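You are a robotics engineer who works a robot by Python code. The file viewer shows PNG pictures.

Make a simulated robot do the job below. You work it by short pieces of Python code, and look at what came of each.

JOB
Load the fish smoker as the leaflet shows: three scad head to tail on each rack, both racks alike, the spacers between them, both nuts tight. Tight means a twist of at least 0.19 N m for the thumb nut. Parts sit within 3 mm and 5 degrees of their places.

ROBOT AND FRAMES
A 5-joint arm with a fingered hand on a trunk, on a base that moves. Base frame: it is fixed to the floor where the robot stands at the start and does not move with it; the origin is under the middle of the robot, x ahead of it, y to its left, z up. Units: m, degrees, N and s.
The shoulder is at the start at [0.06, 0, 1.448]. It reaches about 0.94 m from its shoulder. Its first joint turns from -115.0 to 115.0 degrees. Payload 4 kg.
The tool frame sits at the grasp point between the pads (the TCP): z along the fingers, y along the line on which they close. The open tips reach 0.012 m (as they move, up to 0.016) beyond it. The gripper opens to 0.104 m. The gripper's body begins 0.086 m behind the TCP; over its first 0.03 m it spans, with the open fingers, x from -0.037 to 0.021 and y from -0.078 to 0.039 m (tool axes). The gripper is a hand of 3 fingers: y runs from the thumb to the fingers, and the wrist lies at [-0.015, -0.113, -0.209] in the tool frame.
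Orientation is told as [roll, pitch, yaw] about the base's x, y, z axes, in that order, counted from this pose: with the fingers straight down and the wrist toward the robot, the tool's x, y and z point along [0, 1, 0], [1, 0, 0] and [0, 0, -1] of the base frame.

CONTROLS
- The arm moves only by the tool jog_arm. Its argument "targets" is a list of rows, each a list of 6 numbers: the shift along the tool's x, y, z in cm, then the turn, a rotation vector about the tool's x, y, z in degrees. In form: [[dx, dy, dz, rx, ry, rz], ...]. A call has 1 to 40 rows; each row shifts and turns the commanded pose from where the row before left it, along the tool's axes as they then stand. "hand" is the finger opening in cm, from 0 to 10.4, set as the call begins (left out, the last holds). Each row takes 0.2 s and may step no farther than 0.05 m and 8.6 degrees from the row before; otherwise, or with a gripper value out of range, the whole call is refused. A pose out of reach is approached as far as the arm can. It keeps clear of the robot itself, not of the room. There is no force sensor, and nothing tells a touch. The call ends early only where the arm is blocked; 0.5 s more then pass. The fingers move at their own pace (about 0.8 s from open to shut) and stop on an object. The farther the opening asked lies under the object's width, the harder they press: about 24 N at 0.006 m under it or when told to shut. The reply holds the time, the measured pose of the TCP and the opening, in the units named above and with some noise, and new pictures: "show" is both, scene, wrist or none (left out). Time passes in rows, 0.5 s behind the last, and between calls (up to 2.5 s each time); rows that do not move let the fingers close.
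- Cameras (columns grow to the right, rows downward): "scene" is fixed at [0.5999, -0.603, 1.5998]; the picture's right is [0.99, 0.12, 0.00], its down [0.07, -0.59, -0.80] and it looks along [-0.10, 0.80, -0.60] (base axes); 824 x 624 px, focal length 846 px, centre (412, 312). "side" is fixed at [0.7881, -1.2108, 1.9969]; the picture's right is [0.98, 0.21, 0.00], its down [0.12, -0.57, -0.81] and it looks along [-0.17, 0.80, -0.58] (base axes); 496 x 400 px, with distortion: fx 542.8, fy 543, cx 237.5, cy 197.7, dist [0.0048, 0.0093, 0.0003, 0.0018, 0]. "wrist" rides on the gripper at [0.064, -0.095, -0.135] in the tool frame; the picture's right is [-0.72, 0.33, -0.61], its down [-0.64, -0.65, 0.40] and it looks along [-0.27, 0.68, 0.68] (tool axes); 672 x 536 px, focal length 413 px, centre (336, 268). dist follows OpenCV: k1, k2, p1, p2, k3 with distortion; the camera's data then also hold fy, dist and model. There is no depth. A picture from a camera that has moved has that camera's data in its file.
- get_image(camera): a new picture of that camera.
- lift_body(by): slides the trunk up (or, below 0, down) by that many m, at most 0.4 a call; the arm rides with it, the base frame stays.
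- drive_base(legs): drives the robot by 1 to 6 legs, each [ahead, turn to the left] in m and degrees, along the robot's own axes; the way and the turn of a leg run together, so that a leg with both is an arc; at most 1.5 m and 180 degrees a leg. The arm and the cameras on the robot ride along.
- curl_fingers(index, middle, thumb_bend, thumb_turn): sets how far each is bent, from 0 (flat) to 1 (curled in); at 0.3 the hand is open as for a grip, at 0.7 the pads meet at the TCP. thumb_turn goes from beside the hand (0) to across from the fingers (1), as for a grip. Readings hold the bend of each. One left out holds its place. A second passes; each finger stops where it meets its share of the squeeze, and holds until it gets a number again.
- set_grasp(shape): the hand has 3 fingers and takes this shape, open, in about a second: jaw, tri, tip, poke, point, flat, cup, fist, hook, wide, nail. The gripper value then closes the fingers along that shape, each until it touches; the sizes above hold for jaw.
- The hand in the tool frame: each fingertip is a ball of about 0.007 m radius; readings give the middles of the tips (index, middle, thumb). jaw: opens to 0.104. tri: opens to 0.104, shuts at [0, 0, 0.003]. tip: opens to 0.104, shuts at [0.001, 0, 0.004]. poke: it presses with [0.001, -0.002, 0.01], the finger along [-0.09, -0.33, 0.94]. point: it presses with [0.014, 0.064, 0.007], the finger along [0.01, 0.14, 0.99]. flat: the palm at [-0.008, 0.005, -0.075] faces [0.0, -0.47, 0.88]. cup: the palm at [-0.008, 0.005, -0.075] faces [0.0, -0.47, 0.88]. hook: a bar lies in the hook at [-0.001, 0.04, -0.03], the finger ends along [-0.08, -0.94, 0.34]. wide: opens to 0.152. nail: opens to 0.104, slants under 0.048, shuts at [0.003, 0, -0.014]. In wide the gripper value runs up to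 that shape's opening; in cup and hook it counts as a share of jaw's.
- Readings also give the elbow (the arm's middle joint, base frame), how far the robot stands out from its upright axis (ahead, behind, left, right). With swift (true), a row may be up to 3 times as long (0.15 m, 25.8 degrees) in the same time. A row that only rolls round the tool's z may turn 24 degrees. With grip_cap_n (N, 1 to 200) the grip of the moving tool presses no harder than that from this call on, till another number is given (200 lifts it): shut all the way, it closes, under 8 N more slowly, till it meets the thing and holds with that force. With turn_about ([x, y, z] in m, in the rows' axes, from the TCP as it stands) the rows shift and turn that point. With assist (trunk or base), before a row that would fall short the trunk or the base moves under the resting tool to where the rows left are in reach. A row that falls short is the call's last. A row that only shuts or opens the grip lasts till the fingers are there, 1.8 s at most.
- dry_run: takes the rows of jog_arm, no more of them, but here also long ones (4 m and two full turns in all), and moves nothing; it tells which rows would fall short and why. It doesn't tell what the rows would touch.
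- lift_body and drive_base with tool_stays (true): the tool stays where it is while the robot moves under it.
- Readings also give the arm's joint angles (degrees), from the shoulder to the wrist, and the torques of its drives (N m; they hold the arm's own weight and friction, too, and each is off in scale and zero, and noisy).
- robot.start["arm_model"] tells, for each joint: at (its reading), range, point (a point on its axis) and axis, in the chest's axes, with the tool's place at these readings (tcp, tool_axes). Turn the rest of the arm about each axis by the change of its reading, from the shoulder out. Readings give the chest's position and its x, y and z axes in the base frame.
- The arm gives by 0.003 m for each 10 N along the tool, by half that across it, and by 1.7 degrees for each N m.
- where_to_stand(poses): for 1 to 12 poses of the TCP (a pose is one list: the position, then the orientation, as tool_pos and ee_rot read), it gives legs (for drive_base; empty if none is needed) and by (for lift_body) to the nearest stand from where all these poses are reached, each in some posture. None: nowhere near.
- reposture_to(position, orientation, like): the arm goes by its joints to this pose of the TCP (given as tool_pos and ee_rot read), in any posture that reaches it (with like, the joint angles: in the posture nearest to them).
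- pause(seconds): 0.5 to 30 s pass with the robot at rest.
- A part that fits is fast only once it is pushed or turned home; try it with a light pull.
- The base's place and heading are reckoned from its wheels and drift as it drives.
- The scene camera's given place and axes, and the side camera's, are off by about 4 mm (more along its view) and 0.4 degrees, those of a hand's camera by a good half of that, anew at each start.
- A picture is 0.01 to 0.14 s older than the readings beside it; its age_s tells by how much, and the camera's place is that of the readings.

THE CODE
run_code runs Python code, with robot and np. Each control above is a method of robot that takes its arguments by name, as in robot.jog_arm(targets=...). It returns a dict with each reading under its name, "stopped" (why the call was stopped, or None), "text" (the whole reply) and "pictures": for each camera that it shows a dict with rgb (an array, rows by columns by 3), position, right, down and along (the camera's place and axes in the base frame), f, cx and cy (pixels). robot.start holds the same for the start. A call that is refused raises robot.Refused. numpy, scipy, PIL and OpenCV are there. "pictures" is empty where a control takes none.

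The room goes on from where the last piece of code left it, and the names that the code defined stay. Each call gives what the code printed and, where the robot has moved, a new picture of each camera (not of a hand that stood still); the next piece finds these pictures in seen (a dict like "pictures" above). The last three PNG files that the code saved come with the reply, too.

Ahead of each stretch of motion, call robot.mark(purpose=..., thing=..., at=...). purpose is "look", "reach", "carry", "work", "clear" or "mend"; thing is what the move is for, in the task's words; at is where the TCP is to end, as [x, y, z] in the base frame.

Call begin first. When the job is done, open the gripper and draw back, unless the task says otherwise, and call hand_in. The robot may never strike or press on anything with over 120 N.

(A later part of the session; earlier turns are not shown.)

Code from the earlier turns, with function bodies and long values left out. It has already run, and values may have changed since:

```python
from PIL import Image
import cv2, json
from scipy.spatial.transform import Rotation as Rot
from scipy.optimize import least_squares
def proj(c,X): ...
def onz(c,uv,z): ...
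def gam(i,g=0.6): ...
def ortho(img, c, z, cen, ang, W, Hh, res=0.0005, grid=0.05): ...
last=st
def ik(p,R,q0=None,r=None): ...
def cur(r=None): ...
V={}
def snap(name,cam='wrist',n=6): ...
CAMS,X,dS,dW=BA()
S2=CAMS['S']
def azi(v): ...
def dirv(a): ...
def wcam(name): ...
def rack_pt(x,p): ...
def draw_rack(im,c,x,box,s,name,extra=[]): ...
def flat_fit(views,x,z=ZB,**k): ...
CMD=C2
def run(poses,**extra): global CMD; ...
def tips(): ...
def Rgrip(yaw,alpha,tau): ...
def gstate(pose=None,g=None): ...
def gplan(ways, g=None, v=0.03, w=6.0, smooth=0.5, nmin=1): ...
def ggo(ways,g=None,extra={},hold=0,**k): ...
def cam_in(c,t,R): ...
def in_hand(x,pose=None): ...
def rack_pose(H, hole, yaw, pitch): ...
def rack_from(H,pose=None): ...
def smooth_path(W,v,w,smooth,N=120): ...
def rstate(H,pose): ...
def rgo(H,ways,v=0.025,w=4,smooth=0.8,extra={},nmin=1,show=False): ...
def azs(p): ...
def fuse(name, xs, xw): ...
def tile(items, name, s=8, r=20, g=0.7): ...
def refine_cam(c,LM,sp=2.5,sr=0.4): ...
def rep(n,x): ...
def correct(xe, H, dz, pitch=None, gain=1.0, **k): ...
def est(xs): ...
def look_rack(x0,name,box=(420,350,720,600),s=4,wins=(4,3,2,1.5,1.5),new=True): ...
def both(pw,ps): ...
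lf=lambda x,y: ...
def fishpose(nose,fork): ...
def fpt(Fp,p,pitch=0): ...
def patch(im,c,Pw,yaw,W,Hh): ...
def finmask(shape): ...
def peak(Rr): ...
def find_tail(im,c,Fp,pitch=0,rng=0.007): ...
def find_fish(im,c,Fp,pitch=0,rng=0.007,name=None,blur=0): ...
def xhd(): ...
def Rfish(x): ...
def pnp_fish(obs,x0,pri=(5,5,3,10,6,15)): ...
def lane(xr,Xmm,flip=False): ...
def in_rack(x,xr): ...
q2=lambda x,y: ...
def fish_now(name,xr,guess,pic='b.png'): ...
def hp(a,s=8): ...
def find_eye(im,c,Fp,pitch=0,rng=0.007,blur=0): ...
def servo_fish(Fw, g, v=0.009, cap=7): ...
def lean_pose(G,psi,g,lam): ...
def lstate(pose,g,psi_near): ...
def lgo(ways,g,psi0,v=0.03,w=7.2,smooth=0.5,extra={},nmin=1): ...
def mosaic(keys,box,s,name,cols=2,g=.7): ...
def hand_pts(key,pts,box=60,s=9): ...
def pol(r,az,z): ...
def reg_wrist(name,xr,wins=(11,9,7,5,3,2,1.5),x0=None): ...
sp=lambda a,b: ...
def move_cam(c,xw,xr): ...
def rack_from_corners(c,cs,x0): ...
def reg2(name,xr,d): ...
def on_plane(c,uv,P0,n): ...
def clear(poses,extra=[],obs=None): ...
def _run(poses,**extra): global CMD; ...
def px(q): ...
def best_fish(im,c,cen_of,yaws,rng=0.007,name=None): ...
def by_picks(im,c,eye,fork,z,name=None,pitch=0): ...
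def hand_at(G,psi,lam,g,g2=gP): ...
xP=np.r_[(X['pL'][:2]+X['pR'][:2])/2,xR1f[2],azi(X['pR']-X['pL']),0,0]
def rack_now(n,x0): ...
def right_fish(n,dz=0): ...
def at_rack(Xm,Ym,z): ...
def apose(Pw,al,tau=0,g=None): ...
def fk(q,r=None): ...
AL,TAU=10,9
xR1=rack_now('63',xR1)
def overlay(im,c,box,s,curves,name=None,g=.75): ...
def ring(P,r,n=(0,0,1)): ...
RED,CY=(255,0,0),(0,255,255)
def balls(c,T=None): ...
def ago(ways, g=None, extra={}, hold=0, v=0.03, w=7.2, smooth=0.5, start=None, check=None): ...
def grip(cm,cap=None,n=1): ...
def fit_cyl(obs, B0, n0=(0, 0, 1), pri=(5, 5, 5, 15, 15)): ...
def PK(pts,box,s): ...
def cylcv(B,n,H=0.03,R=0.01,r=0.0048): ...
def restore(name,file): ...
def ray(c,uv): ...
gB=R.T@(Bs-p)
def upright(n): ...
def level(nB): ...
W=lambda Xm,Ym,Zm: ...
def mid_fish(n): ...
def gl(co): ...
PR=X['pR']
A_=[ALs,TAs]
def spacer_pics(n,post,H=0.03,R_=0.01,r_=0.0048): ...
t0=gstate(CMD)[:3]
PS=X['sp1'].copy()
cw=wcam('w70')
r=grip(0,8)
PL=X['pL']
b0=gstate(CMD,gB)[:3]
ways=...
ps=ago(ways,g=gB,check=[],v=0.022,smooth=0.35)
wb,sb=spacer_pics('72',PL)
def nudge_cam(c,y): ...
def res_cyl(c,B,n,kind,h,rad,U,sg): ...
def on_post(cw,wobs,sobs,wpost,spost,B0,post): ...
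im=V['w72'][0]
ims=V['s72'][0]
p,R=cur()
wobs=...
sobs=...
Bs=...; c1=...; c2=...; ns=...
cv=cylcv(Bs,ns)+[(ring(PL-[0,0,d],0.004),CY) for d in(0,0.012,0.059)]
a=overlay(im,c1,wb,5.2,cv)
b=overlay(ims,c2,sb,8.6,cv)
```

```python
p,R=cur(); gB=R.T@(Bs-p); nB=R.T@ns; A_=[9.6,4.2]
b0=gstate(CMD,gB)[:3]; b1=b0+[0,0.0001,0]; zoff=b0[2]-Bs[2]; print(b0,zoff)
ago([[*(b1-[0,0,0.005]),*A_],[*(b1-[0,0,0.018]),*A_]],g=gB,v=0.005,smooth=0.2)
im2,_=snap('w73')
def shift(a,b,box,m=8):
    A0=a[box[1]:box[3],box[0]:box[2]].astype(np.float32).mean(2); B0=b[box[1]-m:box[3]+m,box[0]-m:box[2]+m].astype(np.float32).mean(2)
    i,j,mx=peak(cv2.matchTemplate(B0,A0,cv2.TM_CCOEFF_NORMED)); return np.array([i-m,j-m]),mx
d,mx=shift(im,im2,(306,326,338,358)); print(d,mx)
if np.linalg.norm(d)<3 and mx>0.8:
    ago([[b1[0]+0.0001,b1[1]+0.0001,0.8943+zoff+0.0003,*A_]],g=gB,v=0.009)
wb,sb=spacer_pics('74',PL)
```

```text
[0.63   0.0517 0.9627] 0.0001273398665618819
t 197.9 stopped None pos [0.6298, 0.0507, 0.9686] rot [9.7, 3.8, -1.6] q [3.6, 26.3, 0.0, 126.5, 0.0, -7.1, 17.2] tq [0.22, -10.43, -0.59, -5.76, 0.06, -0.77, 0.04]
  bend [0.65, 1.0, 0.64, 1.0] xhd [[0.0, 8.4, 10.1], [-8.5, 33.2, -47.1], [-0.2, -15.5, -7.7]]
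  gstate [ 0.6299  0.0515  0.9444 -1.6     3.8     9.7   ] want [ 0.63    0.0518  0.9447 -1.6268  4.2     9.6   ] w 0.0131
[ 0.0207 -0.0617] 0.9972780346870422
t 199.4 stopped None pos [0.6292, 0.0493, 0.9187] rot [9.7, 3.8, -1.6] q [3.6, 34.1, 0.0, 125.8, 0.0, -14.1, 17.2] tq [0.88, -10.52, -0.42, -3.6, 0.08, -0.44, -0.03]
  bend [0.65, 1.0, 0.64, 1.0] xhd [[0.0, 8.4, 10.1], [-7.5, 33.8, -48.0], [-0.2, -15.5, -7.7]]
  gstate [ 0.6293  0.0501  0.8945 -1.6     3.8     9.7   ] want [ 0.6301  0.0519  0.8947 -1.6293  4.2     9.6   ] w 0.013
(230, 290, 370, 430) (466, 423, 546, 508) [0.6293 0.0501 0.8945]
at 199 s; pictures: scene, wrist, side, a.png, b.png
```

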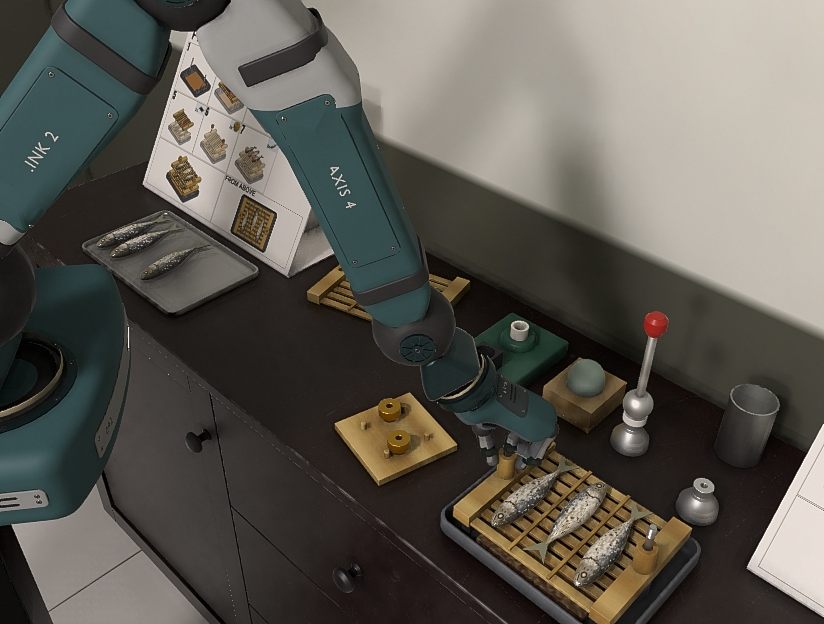

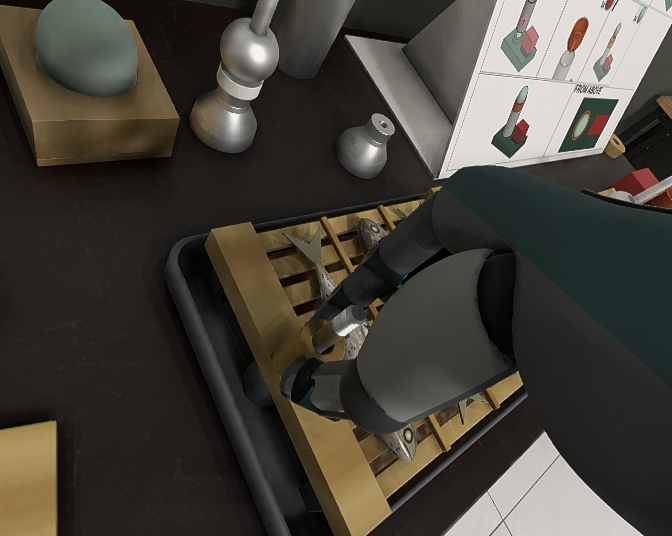

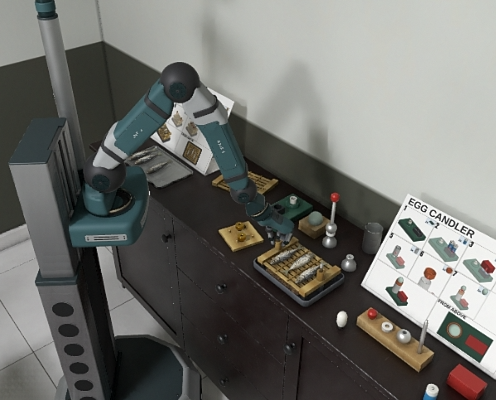

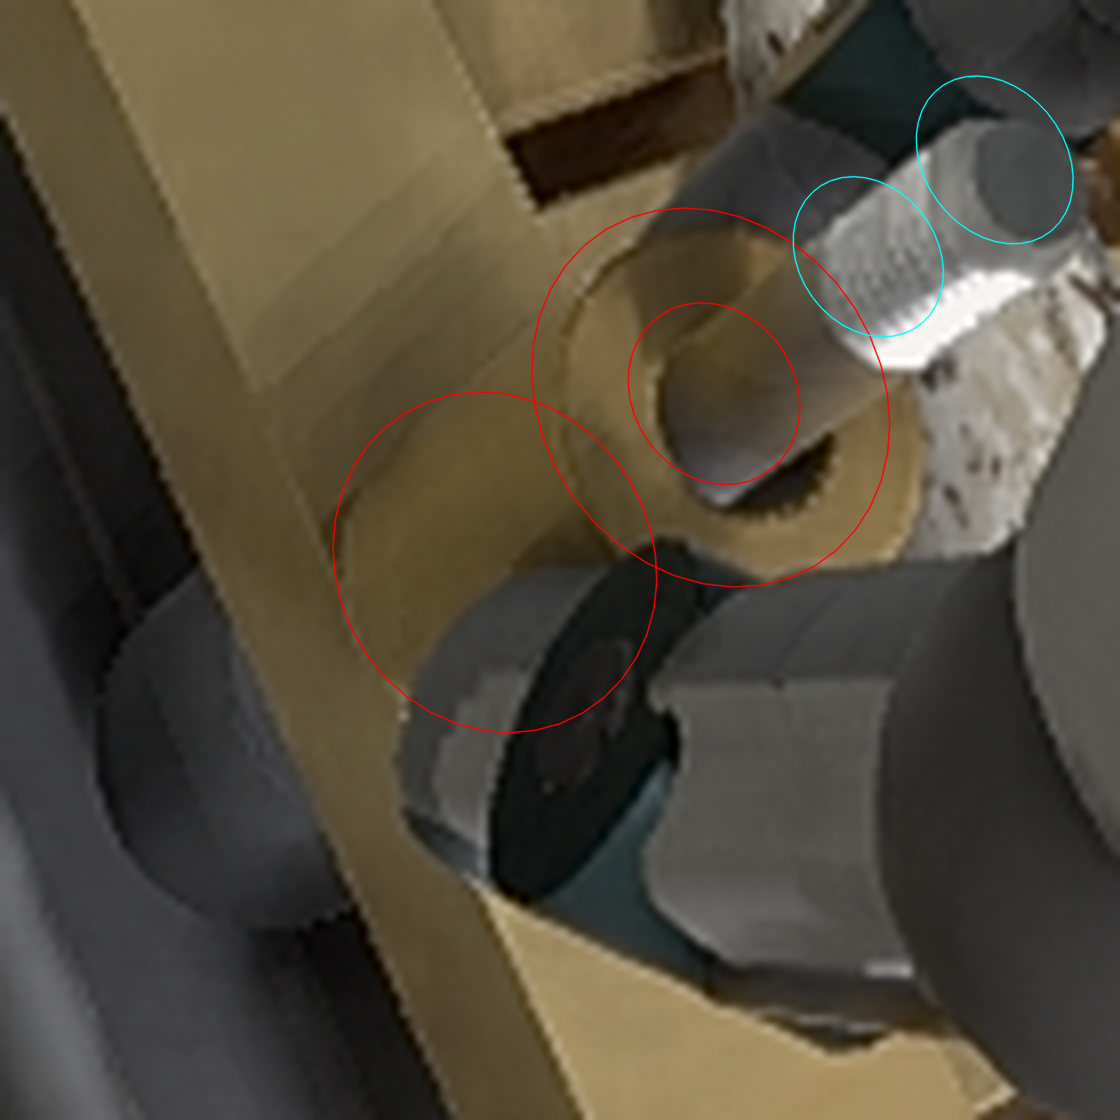

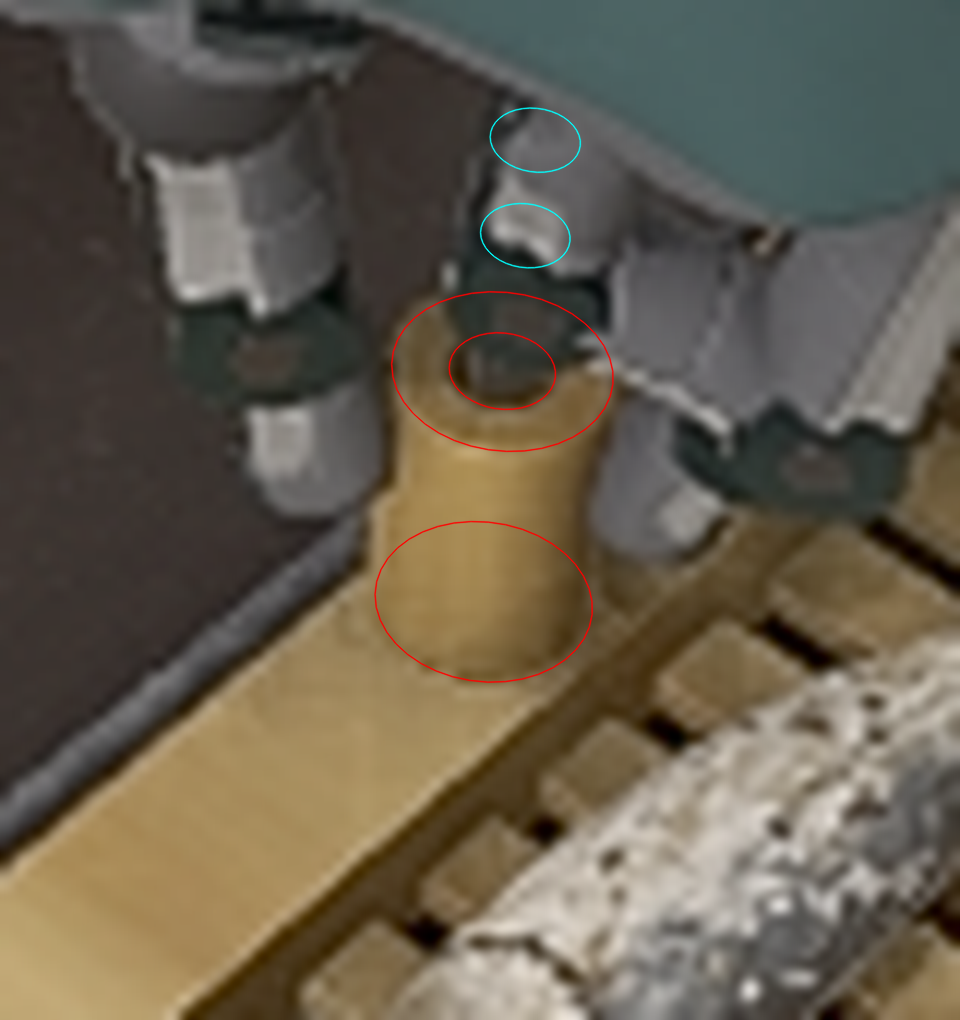

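```python
I0=V['s47'][0]
xB=flat_fit([(I0,S2)],np.array([0.4419,0.4326,0.8647,-23.7,0,0]),0.8647); print(xB)
o_,f_=ortho(I0,S2,0.850,np.array([0.42,0.38]),0,0.56,0.56,res=0.0005); o_=gam(o_,.6).copy()
def topx(P): return (int(560+(P[0]-0.42)/0.0005),int(560-(P[1]-0.38)/0.0005))
for x_ in np.arange(0.2,0.7,0.1):
    cv2.line(o_,topx((x_,0.1)),topx((x_,0.66)),(0,90,200),1); cv2.line(o_,topx((0.14,x_)),topx((0.7,x_)),(0,90,200),1); cv2.putText(o_,'%.1f'%x_,topx((x_,0.11)),0,0.6,(0,255,255),1); cv2.putText(o_,'%.1f'%x_,topx((0.145,x_)),0,0.6,(0,255,255),1)
def drag_sim(x0,pts,L=0.175):
    hl=rack_pt(x0,(-87.5,0,0))[:2]; a=np.radians(x0[3]); out=[]
    P=np.vstack([hl,pts]); P=np.vstack([np.linspace(P[i],P[i+1],60) for i in range(len(P)-1)]); tr=hl+L*np.array([np.cos(a),np.sin(a)])
    for q in P:
        d=(tr-q)/np.linalg.norm(tr-q); tr=q+L*d; out.append(np.r_[q+0.0875*d,x0[2],np.degrees(np.arctan2(d[1],d[0])),0,0])
    return out
for L in (0.16,0.19):
    S_=drag_sim(xB,[(0.325,0.41),(0.312,0.335)],L); xe=S_[-1]; print(L,xe.round(3),'needed',azs(rack_pt(xe,(87.5,0,0)))-39.4)
    for x_ in S_[::20]+[xe]: cv2.polylines(o_,[np.array([topx(rack_pt(x_,(a,b,0))) for a,b in((-98.5,-76),(98.5,-76),(98.5,76),(-98.5,76))])],True,(255,0,0) if L<0.17 else (255,255,0),1)
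Image.fromarray(o_).save('a.png')
```

```text
rack fit n [230] med 0.09
[  0.4423   0.4336   0.8647 -23.719   -0.0022  -0.0005]
0.16 [ 0.392  0.371  0.865 24.455  0.     0.   ] needed 17.715258866992592
0.19 [ 0.395  0.362  0.865 17.85   0.     0.   ] needed 16.057130164904216
at 199 s; pictures: a.png
```

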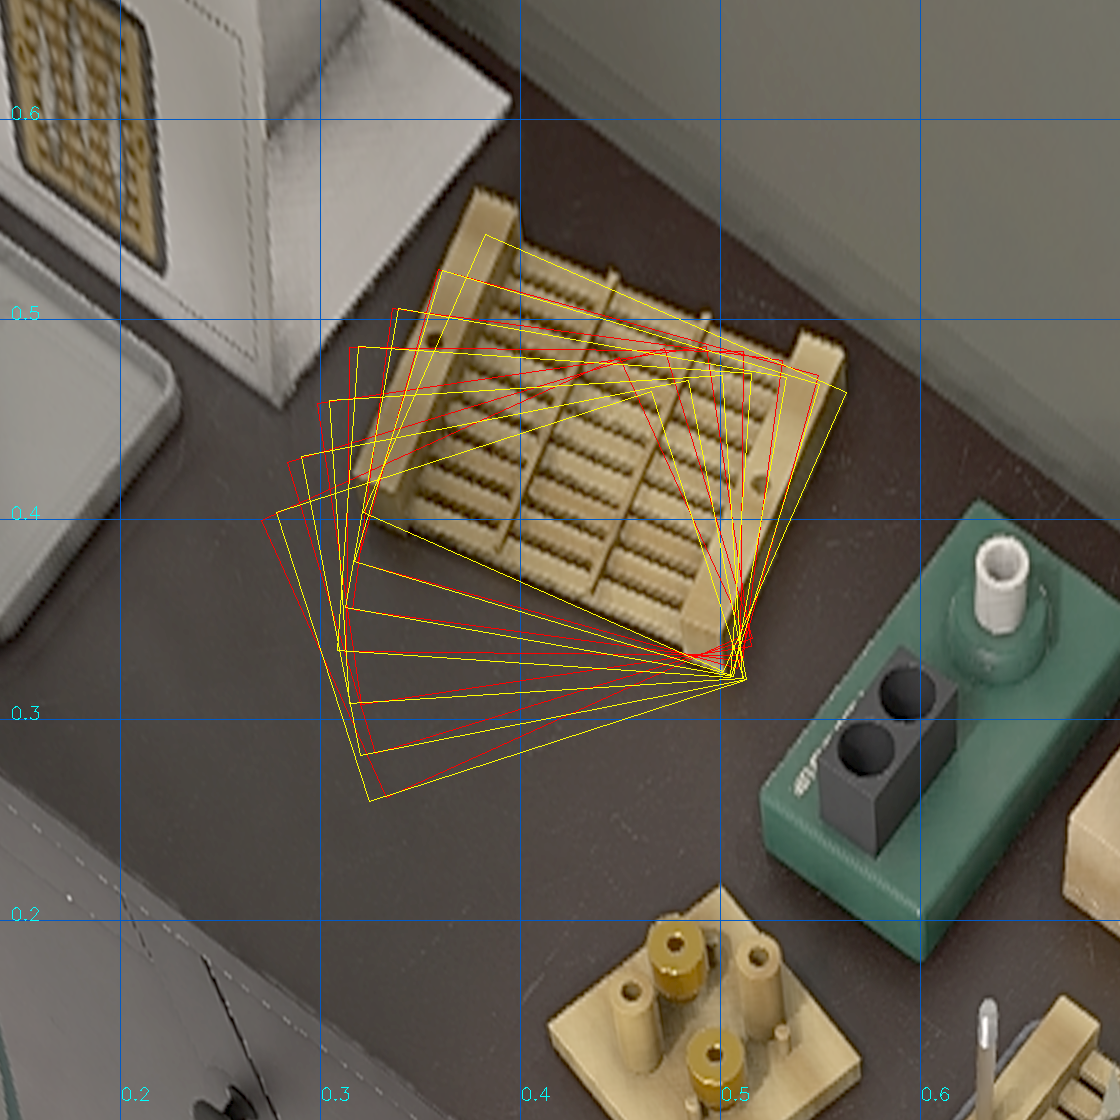

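```python
robot.mark(purpose='clear',thing='second spacer',at=[0.63,0.05,0.98])
grip(3.2,200)
gIx=np.array(last['fingertips'][0]); print(gIx)
HLb=rack_pt(xB,(-87.5,0,0))
robot.mark(purpose='reach',thing='second rack (left hole, to turn it on the counter)',at=[float(v) for v in apose(HLb+[0,0,0.005],0,16,gIx)[0]])
t0=gstate(CMD,gIx)[:3]
ways=[[t0[0],t0[1],t0[2]+0.025,*A_],[t0[0]-0.002,t0[1]+0.002,0.98,*A_],[0.57,0.2,0.985,6,8],[0.43,0.40,0.94,0,15],[HLb[0]+0.003,HLb[1]-0.003,0.905,0,16],[HLb[0],HLb[1],0.886,0,16]]
ago(ways,g=gIx,check=[],v=0.035,smooth=0.35)
ago(ways,g=gIx,v=0.035,smooth=0.35)
im,c=snap('w75'); ims,_=snap('s75','scene',8)
cv=[(ring(HLb,0.005),RED)]
cw=wcam('w75'); overlay(im,cw,(230,250,400,430),5,cv+balls(cw),'a.png'); u,v=proj(S2,HLb); overlay(ims,S2,(int(u-45),int(v-45),int(u+45),int(v+30)),11,cv+balls(S2),'b.png')
xR1=rack_now('75',xR1)
for Xm,fl,dy in((-51,False,-2.7),(-0.6,True,2),(49,False,2.6)):
    Fp=lane(xR1,Xm,fl); Fz=find_fish(V['s75'][0],S2,(Fp[0],Fp[1]+dy),blur=2,rng=0.004); print('   vs rack',in_rack(np.r_[Fz[0],Fz[1],0,0],xR1)[:2],'vs posts',in_rack(np.r_[Fz[0],Fz[1],0,0],xP)[:2])
cv=[(ring(np.r_[P_[:2],z],0.01),RED) for P_ in (PL,PR) for z in (0.8943,0.9243)]
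overlay(V['s75'][0],S2,(470,420,690,600),5.5,cv,'c.png')
```

```text
t 200.7 stopped None pos [0.629, 0.05, 0.9184] rot [9.7, 3.8, -1.6] q [3.6, 34.2, 0.0, 125.8, 0.0, -14.2, 17.2] tq [0.11, -11.47, -0.67, -4.81, 0.06, -0.66, 0.0]
  bend [0.57, 0.93, 0.58, 1.0] xhd [[0.2, 16.7, 17.9], [-9.2, 25.3, -41.3], [0.4, -20.8, -12.4]]
  width 0.032 [[0.2, 24.1, 4.2], [-9.2, -4.7, -48.2], [0.4, -24.1, 2.6]]
[0.0002 0.0241 0.0042]
17 {'leaf': (np.float64(41.4), 16), 'rod': (np.float64(114.5), 3), 'posts': (np.float64(3.5), 0)}
t 204.6 stopped None pos [0.3529, 0.4485, 0.8952] rot [0.1, 15.9, 67.9] q [-52.3, 46.9, 0.0, 97.6, 0.0, 14.5, 0.2] tq [-0.03, -14.67, -0.69, -6.5, 0.02, -0.43, 0.04]
  bend [0.57, 0.93, 0.58, 1.0] xhd [[-0.3, 16.0, 17.0], [-9.3, 24.6, -39.8], [0.4, -20.8, -12.4]]
  gstate [ 0.361   0.469   0.8846 67.9    15.9     0.1   ] want [ 0.3622  0.4688  0.886  68.0306 16.     -0.    ] w 0.0316
rack fit n [181] med 0.1
rack vs posts [0.77 0.18] 0.3
fish [0.6592 0.0288 0.8916] 50.13 scores 0.74 0.9 len 105.6 of 105.9
   vs rack (array([-51.1,   0.6,   0. ]), np.float64(-2.7)) vs posts (array([-50.3,   0.5,  -0.2]), np.float64(-2.4))
fish [ 0.699  -0.0023  0.8918] -125.81 scores 0.79 0.92 len 106.3 of 105.9
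   vs rack (array([-0.6, -0.1,  0. ]), np.float64(1.4)) vs posts (array([ 0.2,  0.1, -0. ]), np.float64(1.7))
fish [ 0.739  -0.0314  0.892 ] 55.45 scores 0.73 0.92 len 105.7 of 105.9
   vs rack (array([48.9,  0.9,  0. ]), np.float64(2.7)) vs posts (array([49.6,  1.3,  0.2]), np.float64(3.0))
at 205 s; pictures: scene, wrist, side, a.png, b.png, c.png
```

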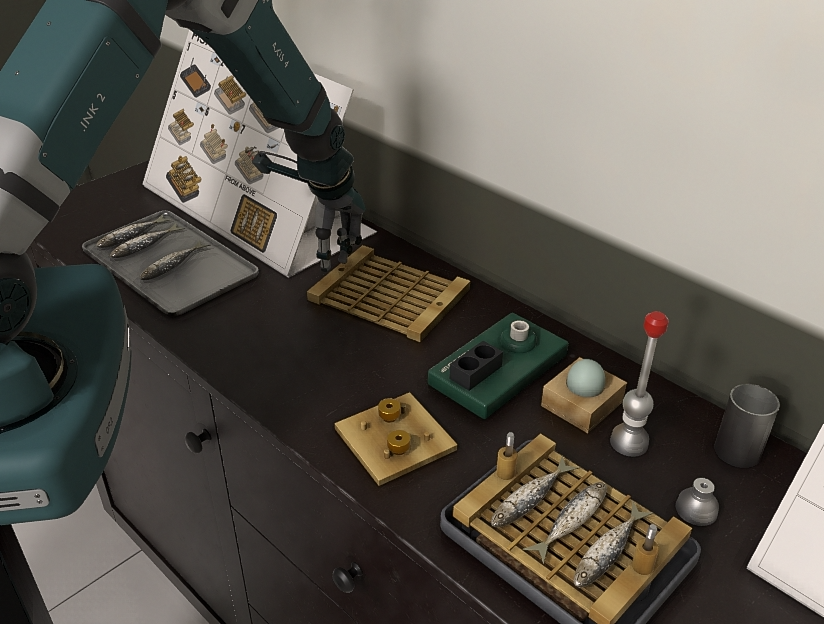

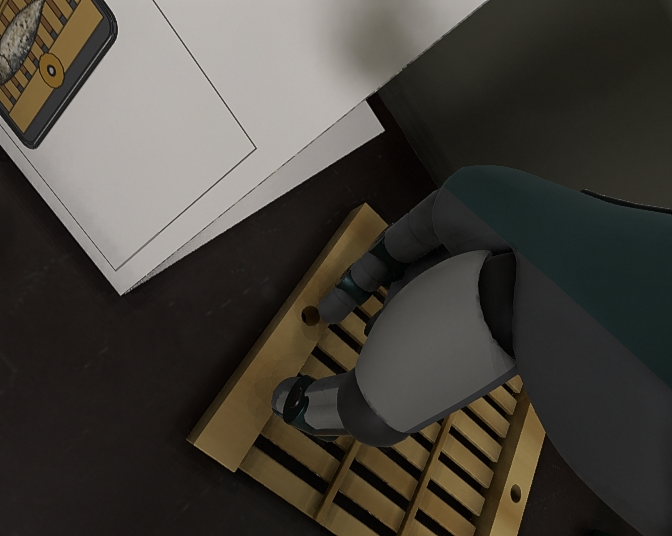

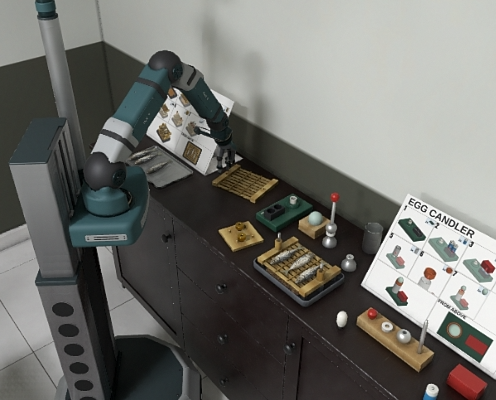

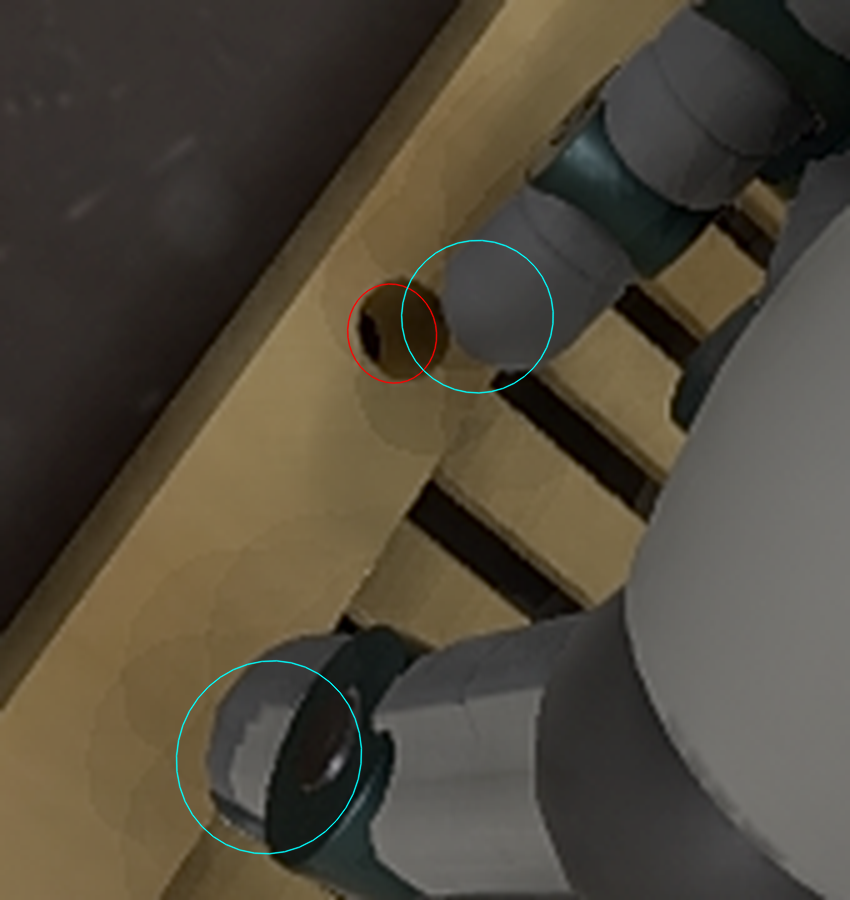

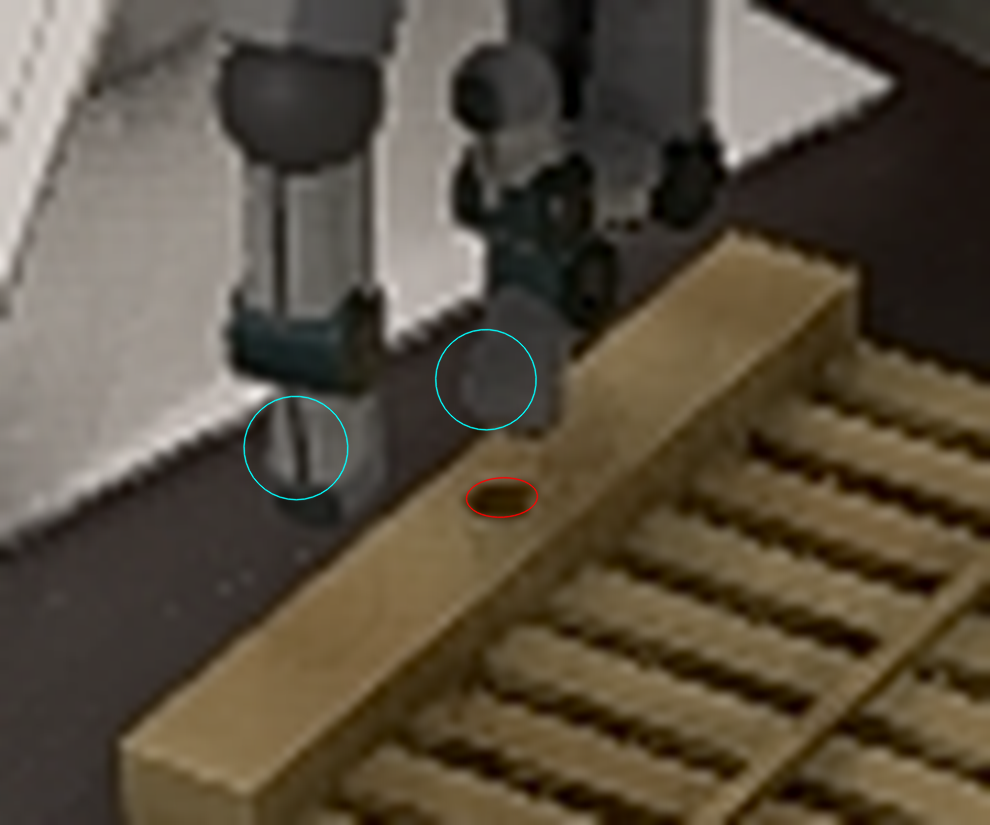

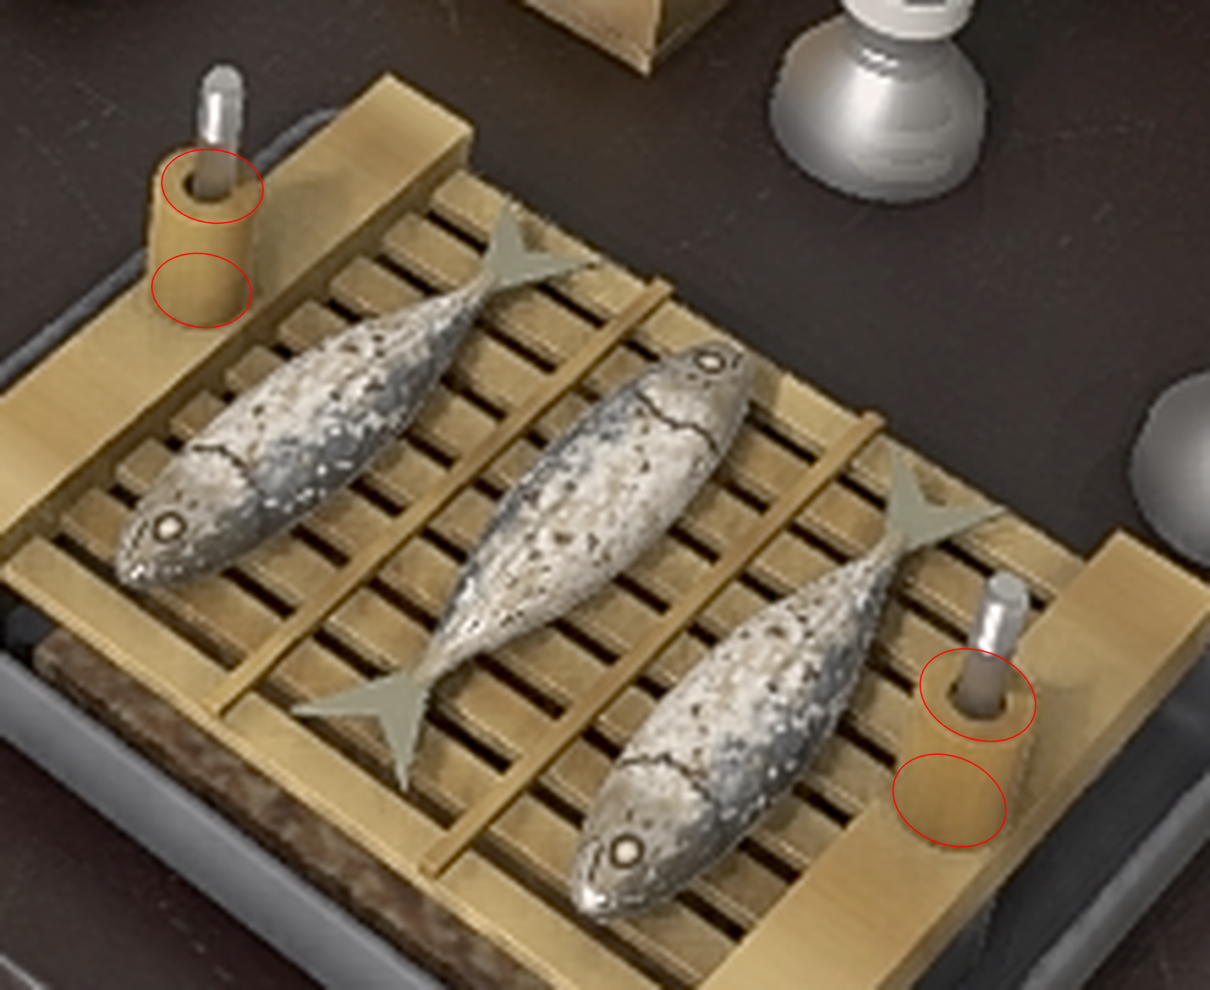

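```python
robot.mark(purpose='work',thing='second rack (turn it on the counter)',at=[0.325,0.335,0.88])
h0=HLb+[-0.002,0.0005,0]; ZH=0.8708
pts_=[(0.337,0.415),(0.331,0.365)]
for L in (0.16,0.175,0.19):
    xe=drag_sim(xB,pts_,L)[-1]; print(L,xe.round(3),'needed',azs(rack_pt(xe,(87.5,0,0)))-39.4)
ago([[h0[0],h0[1],0.879,0,16],[h0[0],h0[1],ZH,0,16]],g=gIx,v=0.006,smooth=0.2)
ago([[a-0.002,b,ZH,0,16] for a,b in pts_],g=gIx,v=0.013)
ims,_=snap('s76','scene',6); xe=drag_sim(xB,pts_,0.175)[-1]
draw_rack(ims,S2,xe,(270,220,500,380),5,'a.png')
```

```text
0.16 [ 0.416  0.387  0.865 14.503  0.     0.   ] needed 15.419319597529459
0.175 [ 0.417  0.382  0.865 11.453  0.     0.   ] needed 14.74175441629329
0.19 [0.417 0.378 0.865 8.829 0.    0.   ] needed 14.173377064405635
t 205.7 stopped None pos [0.3531, 0.448, 0.8825] rot [0.0, 15.9, 68.3] q [-52.5, 48.4, 0.0, 97.7, 0.0, 12.8, -0.1] tq [0.06, -14.27, -0.73, -6.56, 0.13, -0.27, 0.01]
  bend [0.57, 0.93, 0.58, 1.0] xhd [[-0.3, 16.0, 17.0], [-9.3, 24.6, -39.8], [0.4, -20.8, -12.4]]
  gstate [ 0.3611  0.4685  0.8719 68.3    15.9    -0.    ] want [ 0.3602  0.4693  0.8708 68.21   16.     -0.    ] w 0.0316
t 207.9 stopped None pos [0.3202, 0.3474, 0.8822] rot [0.1, 15.8, 66.9] q [-51.4, 38.4, 0.0, 121.1, 0.0, -0.5, 0.3] tq [0.92, -11.03, -0.77, -3.26, 0.02, 0.23, -0.05]
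  bend [0.57, 0.93, 0.58, 1.0] xhd [[-0.3, 16.0, 17.0], [-9.3, 24.6, -39.8], [0.4, -20.8, -12.4]]
  gstate [ 0.3287  0.3678  0.8716 66.9    15.8     0.1   ] want [ 0.329   0.365   0.8708 67.0527 16.     -0.    ] w 0.0313
at 208 s; pictures: scene, wrist, side, a.png
```

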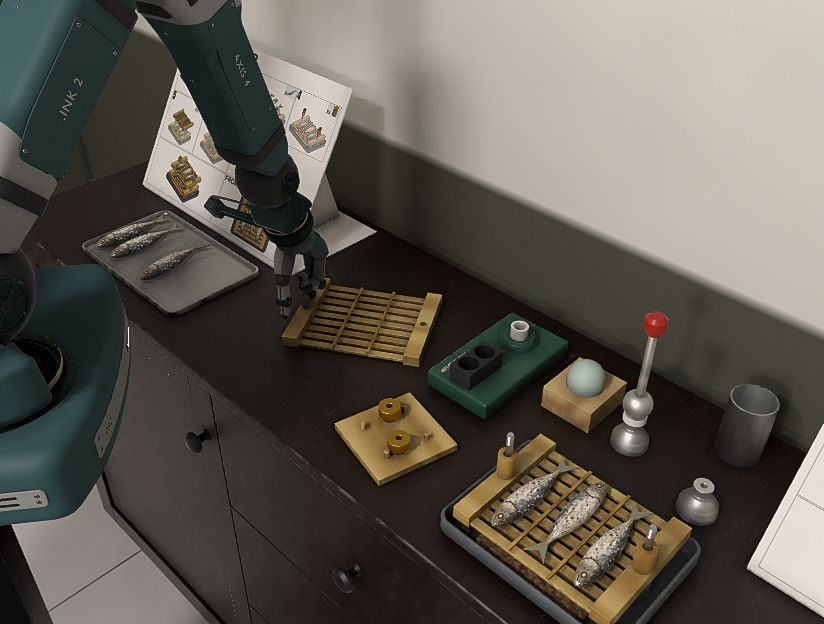

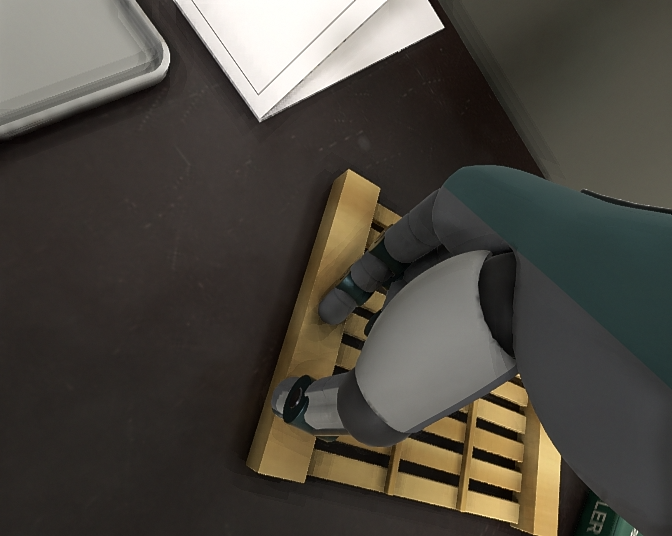

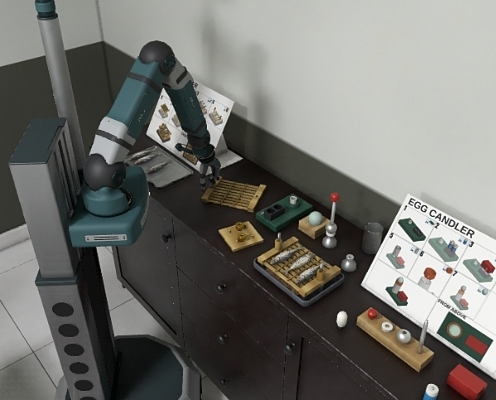

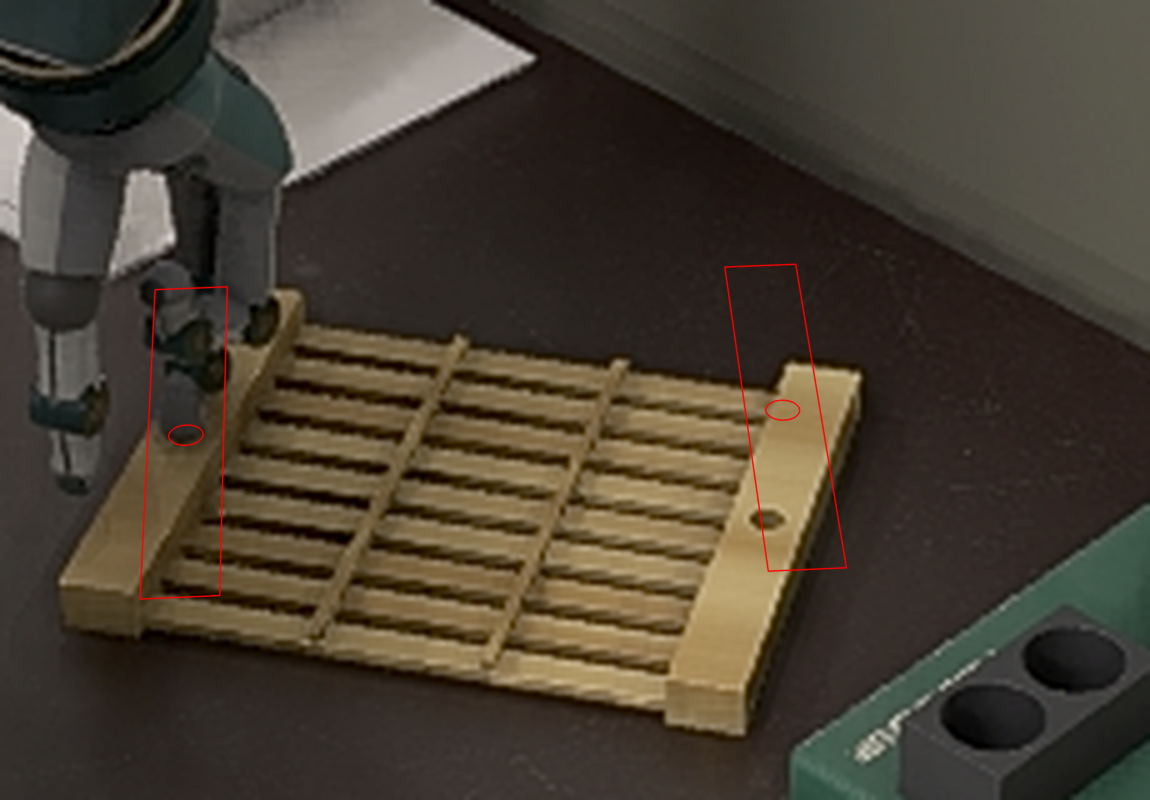

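```python
pk=lambda a,b:np.array([270+a/5,220+b/5])
cs=[((87.5,0,0),pk(767,519)),((98.5,-76,0),pk(745,683)),((76.5,-76,0),pk(667,680)),((98.5,76,0),pk(862,372)),((-98.5,-76,0),pk(60,580))]
Pq=[onz(S2,uv,0.8647) for _,uv in cs]; yaw=azi(Pq[1]-Pq[4]); cen=Pq[0]-0.0875*dirv(yaw)
xB=flat_fit([(ims,S2)],np.r_[cen,yaw,0,0],0.8647); print(xB.round(4),'holes',rack_pt(xB,(-87.5,0,0)).round(4),rack_pt(xB,(87.5,0,0)).round(4),'needed',azs(rack_pt(xB,(87.5,0,0)))-39.4)
o_,f_=ortho(ims,S2,0.850,np.array([0.42,0.38]),0,0.56,0.56,res=0.0005); o_=gam(o_,.6).copy()
for x_ in np.arange(0.2,0.7,0.1):
    cv2.line(o_,topx((x_,0.1)),topx((x_,0.66)),(0,90,200),1); cv2.line(o_,topx((0.14,x_)),topx((0.7,x_)),(0,90,200),1)
OB=o_.copy()
def show_drag(pts_,Ls):
    o_=OB.copy()
    for L,col in zip(Ls,((255,0,0),(255,255,0))):
        S_=drag_sim(xB,pts_,L); xe=S_[-1]; print(L,xe.round(3),'needed',azs(rack_pt(xe,(87.5,0,0)))-39.4)
        for x_ in S_[::20]+[xe]: cv2.polylines(o_,[np.array([topx(rack_pt(x_,(a,b,0))) for a,b in((-98.5,-76),(98.5,-76),(98.5,76),(-98.5,76))])],True,col,1)
    Image.fromarray(o_).save('a.png')
x0_=np.array([0.4423,0.4336,0.8647,-23.719,0,0])
for L in (0.3,0.35,0.4): print(L,drag_sim(x0_,pts_,L)[-1].round(3))
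show_drag([(0.295,0.33),(0.27,0.275)],(0.22,0.36))
```

```text
rack fit n [192] med 0.13
[ 0.4173  0.3578  0.8647 -6.7287  0.0005  0.0022] holes [0.3304 0.3681 0.8647] [0.5042 0.3475 0.8647] needed 11.39872283615005
0.3 [ 0.418  0.361  0.865 -2.873  0.     0.   ]
0.35 [ 0.418  0.356  0.865 -5.84   0.     0.   ]
0.4 [ 0.418  0.353  0.865 -8.076  0.     0.   ]
0.22 [ 0.354  0.3    0.865 16.324  0.     0.   ] needed 15.698519336479691
0.36 [0.357 0.287 0.865 8.097 0.    0.   ] needed 13.460453140209289
at 208 s; pictures: a.png
```

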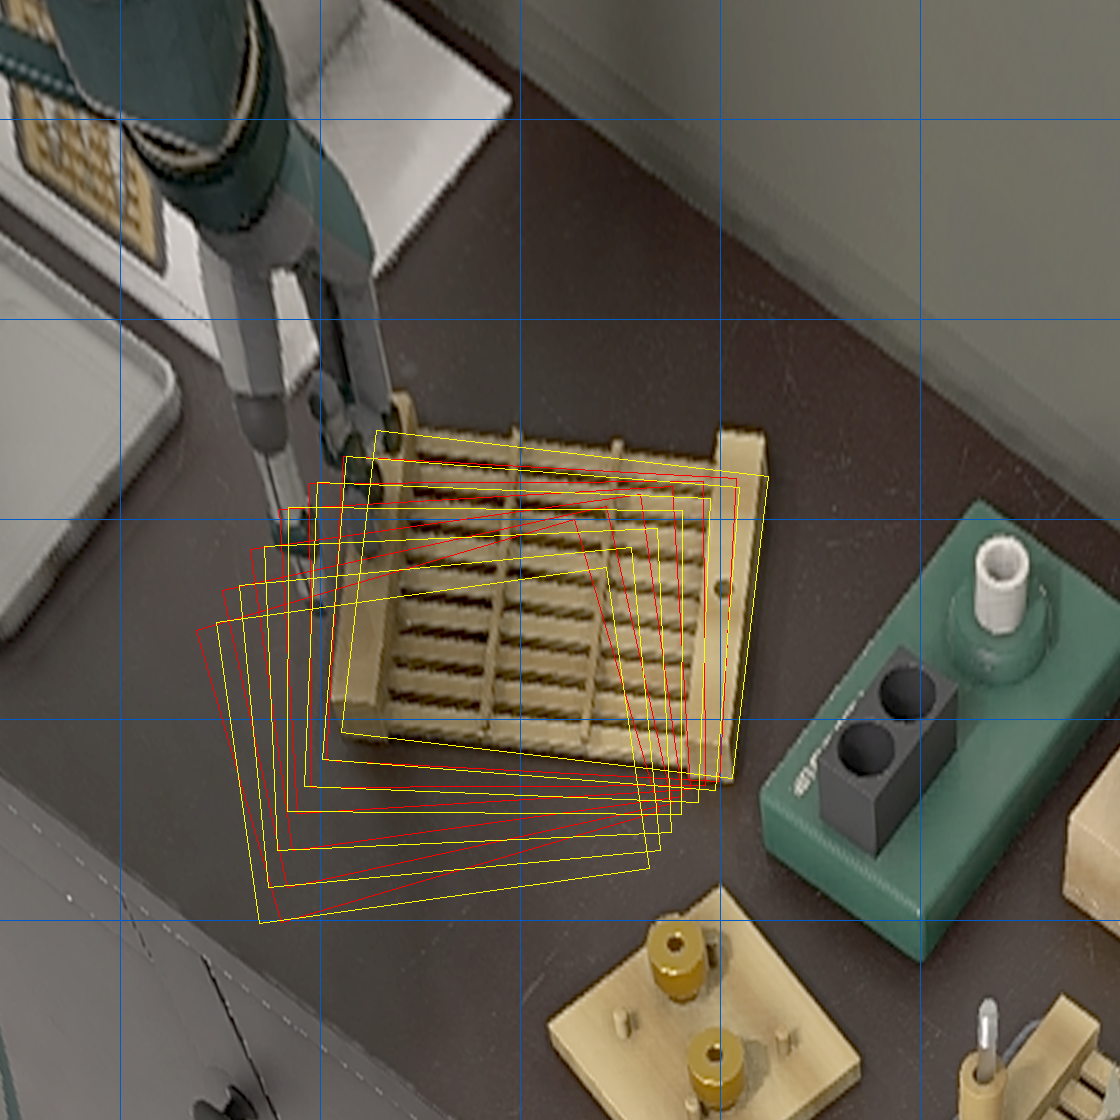

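```python
pts_=[(0.298,0.335),(0.282,0.295)]
for L in (0.18,0.25,0.36):
    xe=drag_sim(xB,pts_,L)[-1]; print(L,xe.round(3),'needed',azs(rack_pt(xe,(87.5,0,0)))-39.4)
ways=[[0.321,0.357,ZH+0.0008,-1,16.5],[pts_[0][0]-0.002,pts_[0][1]-0.002,ZH+0.0008,-3,17],[pts_[1][0]-0.002,pts_[1][1]-0.002,ZH+0.0008,-6,18]]
ps=ago(ways,g=gIx,check=[],v=0.013); print(ik(*ps[-1])[0])
ago(ways,g=gIx,v=0.013)
ims,_=snap('s77','scene',6)
def find_rack_yaw(ims,hl,yaws):
    best=None
    for y in yaws:
        x_=np.r_[hl[:2]+0.0875*dirv(y)[:2],0.8647,y,0,0]; pts=np.array([rack_pt(x_,(87.5+a,b,0)) for a in(-8,0,8) for b in np.linspace(-70,70,15)]); uv=proj(S2,pts)
        sc=ims[uv[:,1].astype(int),uv[:,0].astype(int),0].astype(float).mean()
        if best is None or sc>best[0]: best=(sc,x_)
    return best[1]
xe=find_rack_yaw(ims,np.array(pts_[-1]),np.arange(-5,25,1.0)); print(xe)
xB2=flat_fit([(ims,S2)],xe,0.8647,wins=(6,4,2.5,1.5,1.5)); print(xB2.round(4),'needed',azs(rack_pt(xB2,(87.5,0,0)))-39.4)
draw_rack(ims,S2,xB2,(230,240,460,400),5,'a.png')
```

```text
0.18 [ 0.366  0.319  0.865 15.61   0.     0.   ] needed 15.688250353214912
0.25 [0.368 0.31  0.865 9.923 0.    0.   ] needed 14.211600321683996
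0.36 [0.369 0.303 0.865 5.13  0.    0.   ] needed 13.018907146568829
7 {'leaf': (np.float64(94.7), 0), 'rod': (np.float64(436.4), 0), 'posts': (np.float64(401.2), 6)}
[-54.7635  32.4326   0.     135.6019   0.      -7.762  -17.1218]
t 209.7 stopped None pos [0.2778, 0.2716, 0.884] rot [-6.1, 17.7, 84.9] q [-54.9, 32.4, 0.0, 135.7, 0.0, -8.2, -17.1] tq [1.11, -8.91, -0.63, -1.5, 0.05, 0.35, -0.03]
  bend [0.57, 0.93, 0.58, 1.0] xhd [[-0.3, 16.0, 17.0], [-9.3, 24.6, -39.8], [0.4, -20.8, -12.4]]
  gstate [ 0.28    0.2932  0.8727 84.9    17.7    -6.1   ] want [ 0.28    0.293   0.8716 84.7905 18.     -6.    ] w 0.0319
[0.3684 0.3087 0.8647 9.     0.     0.    ]
rack fit n [186] med 0.15
[ 0.3674  0.3127  0.8647 10.5367  0.0027  0.0034] needed 14.5381106177067
at 210 s; pictures: scene, wrist, side, a.png
```

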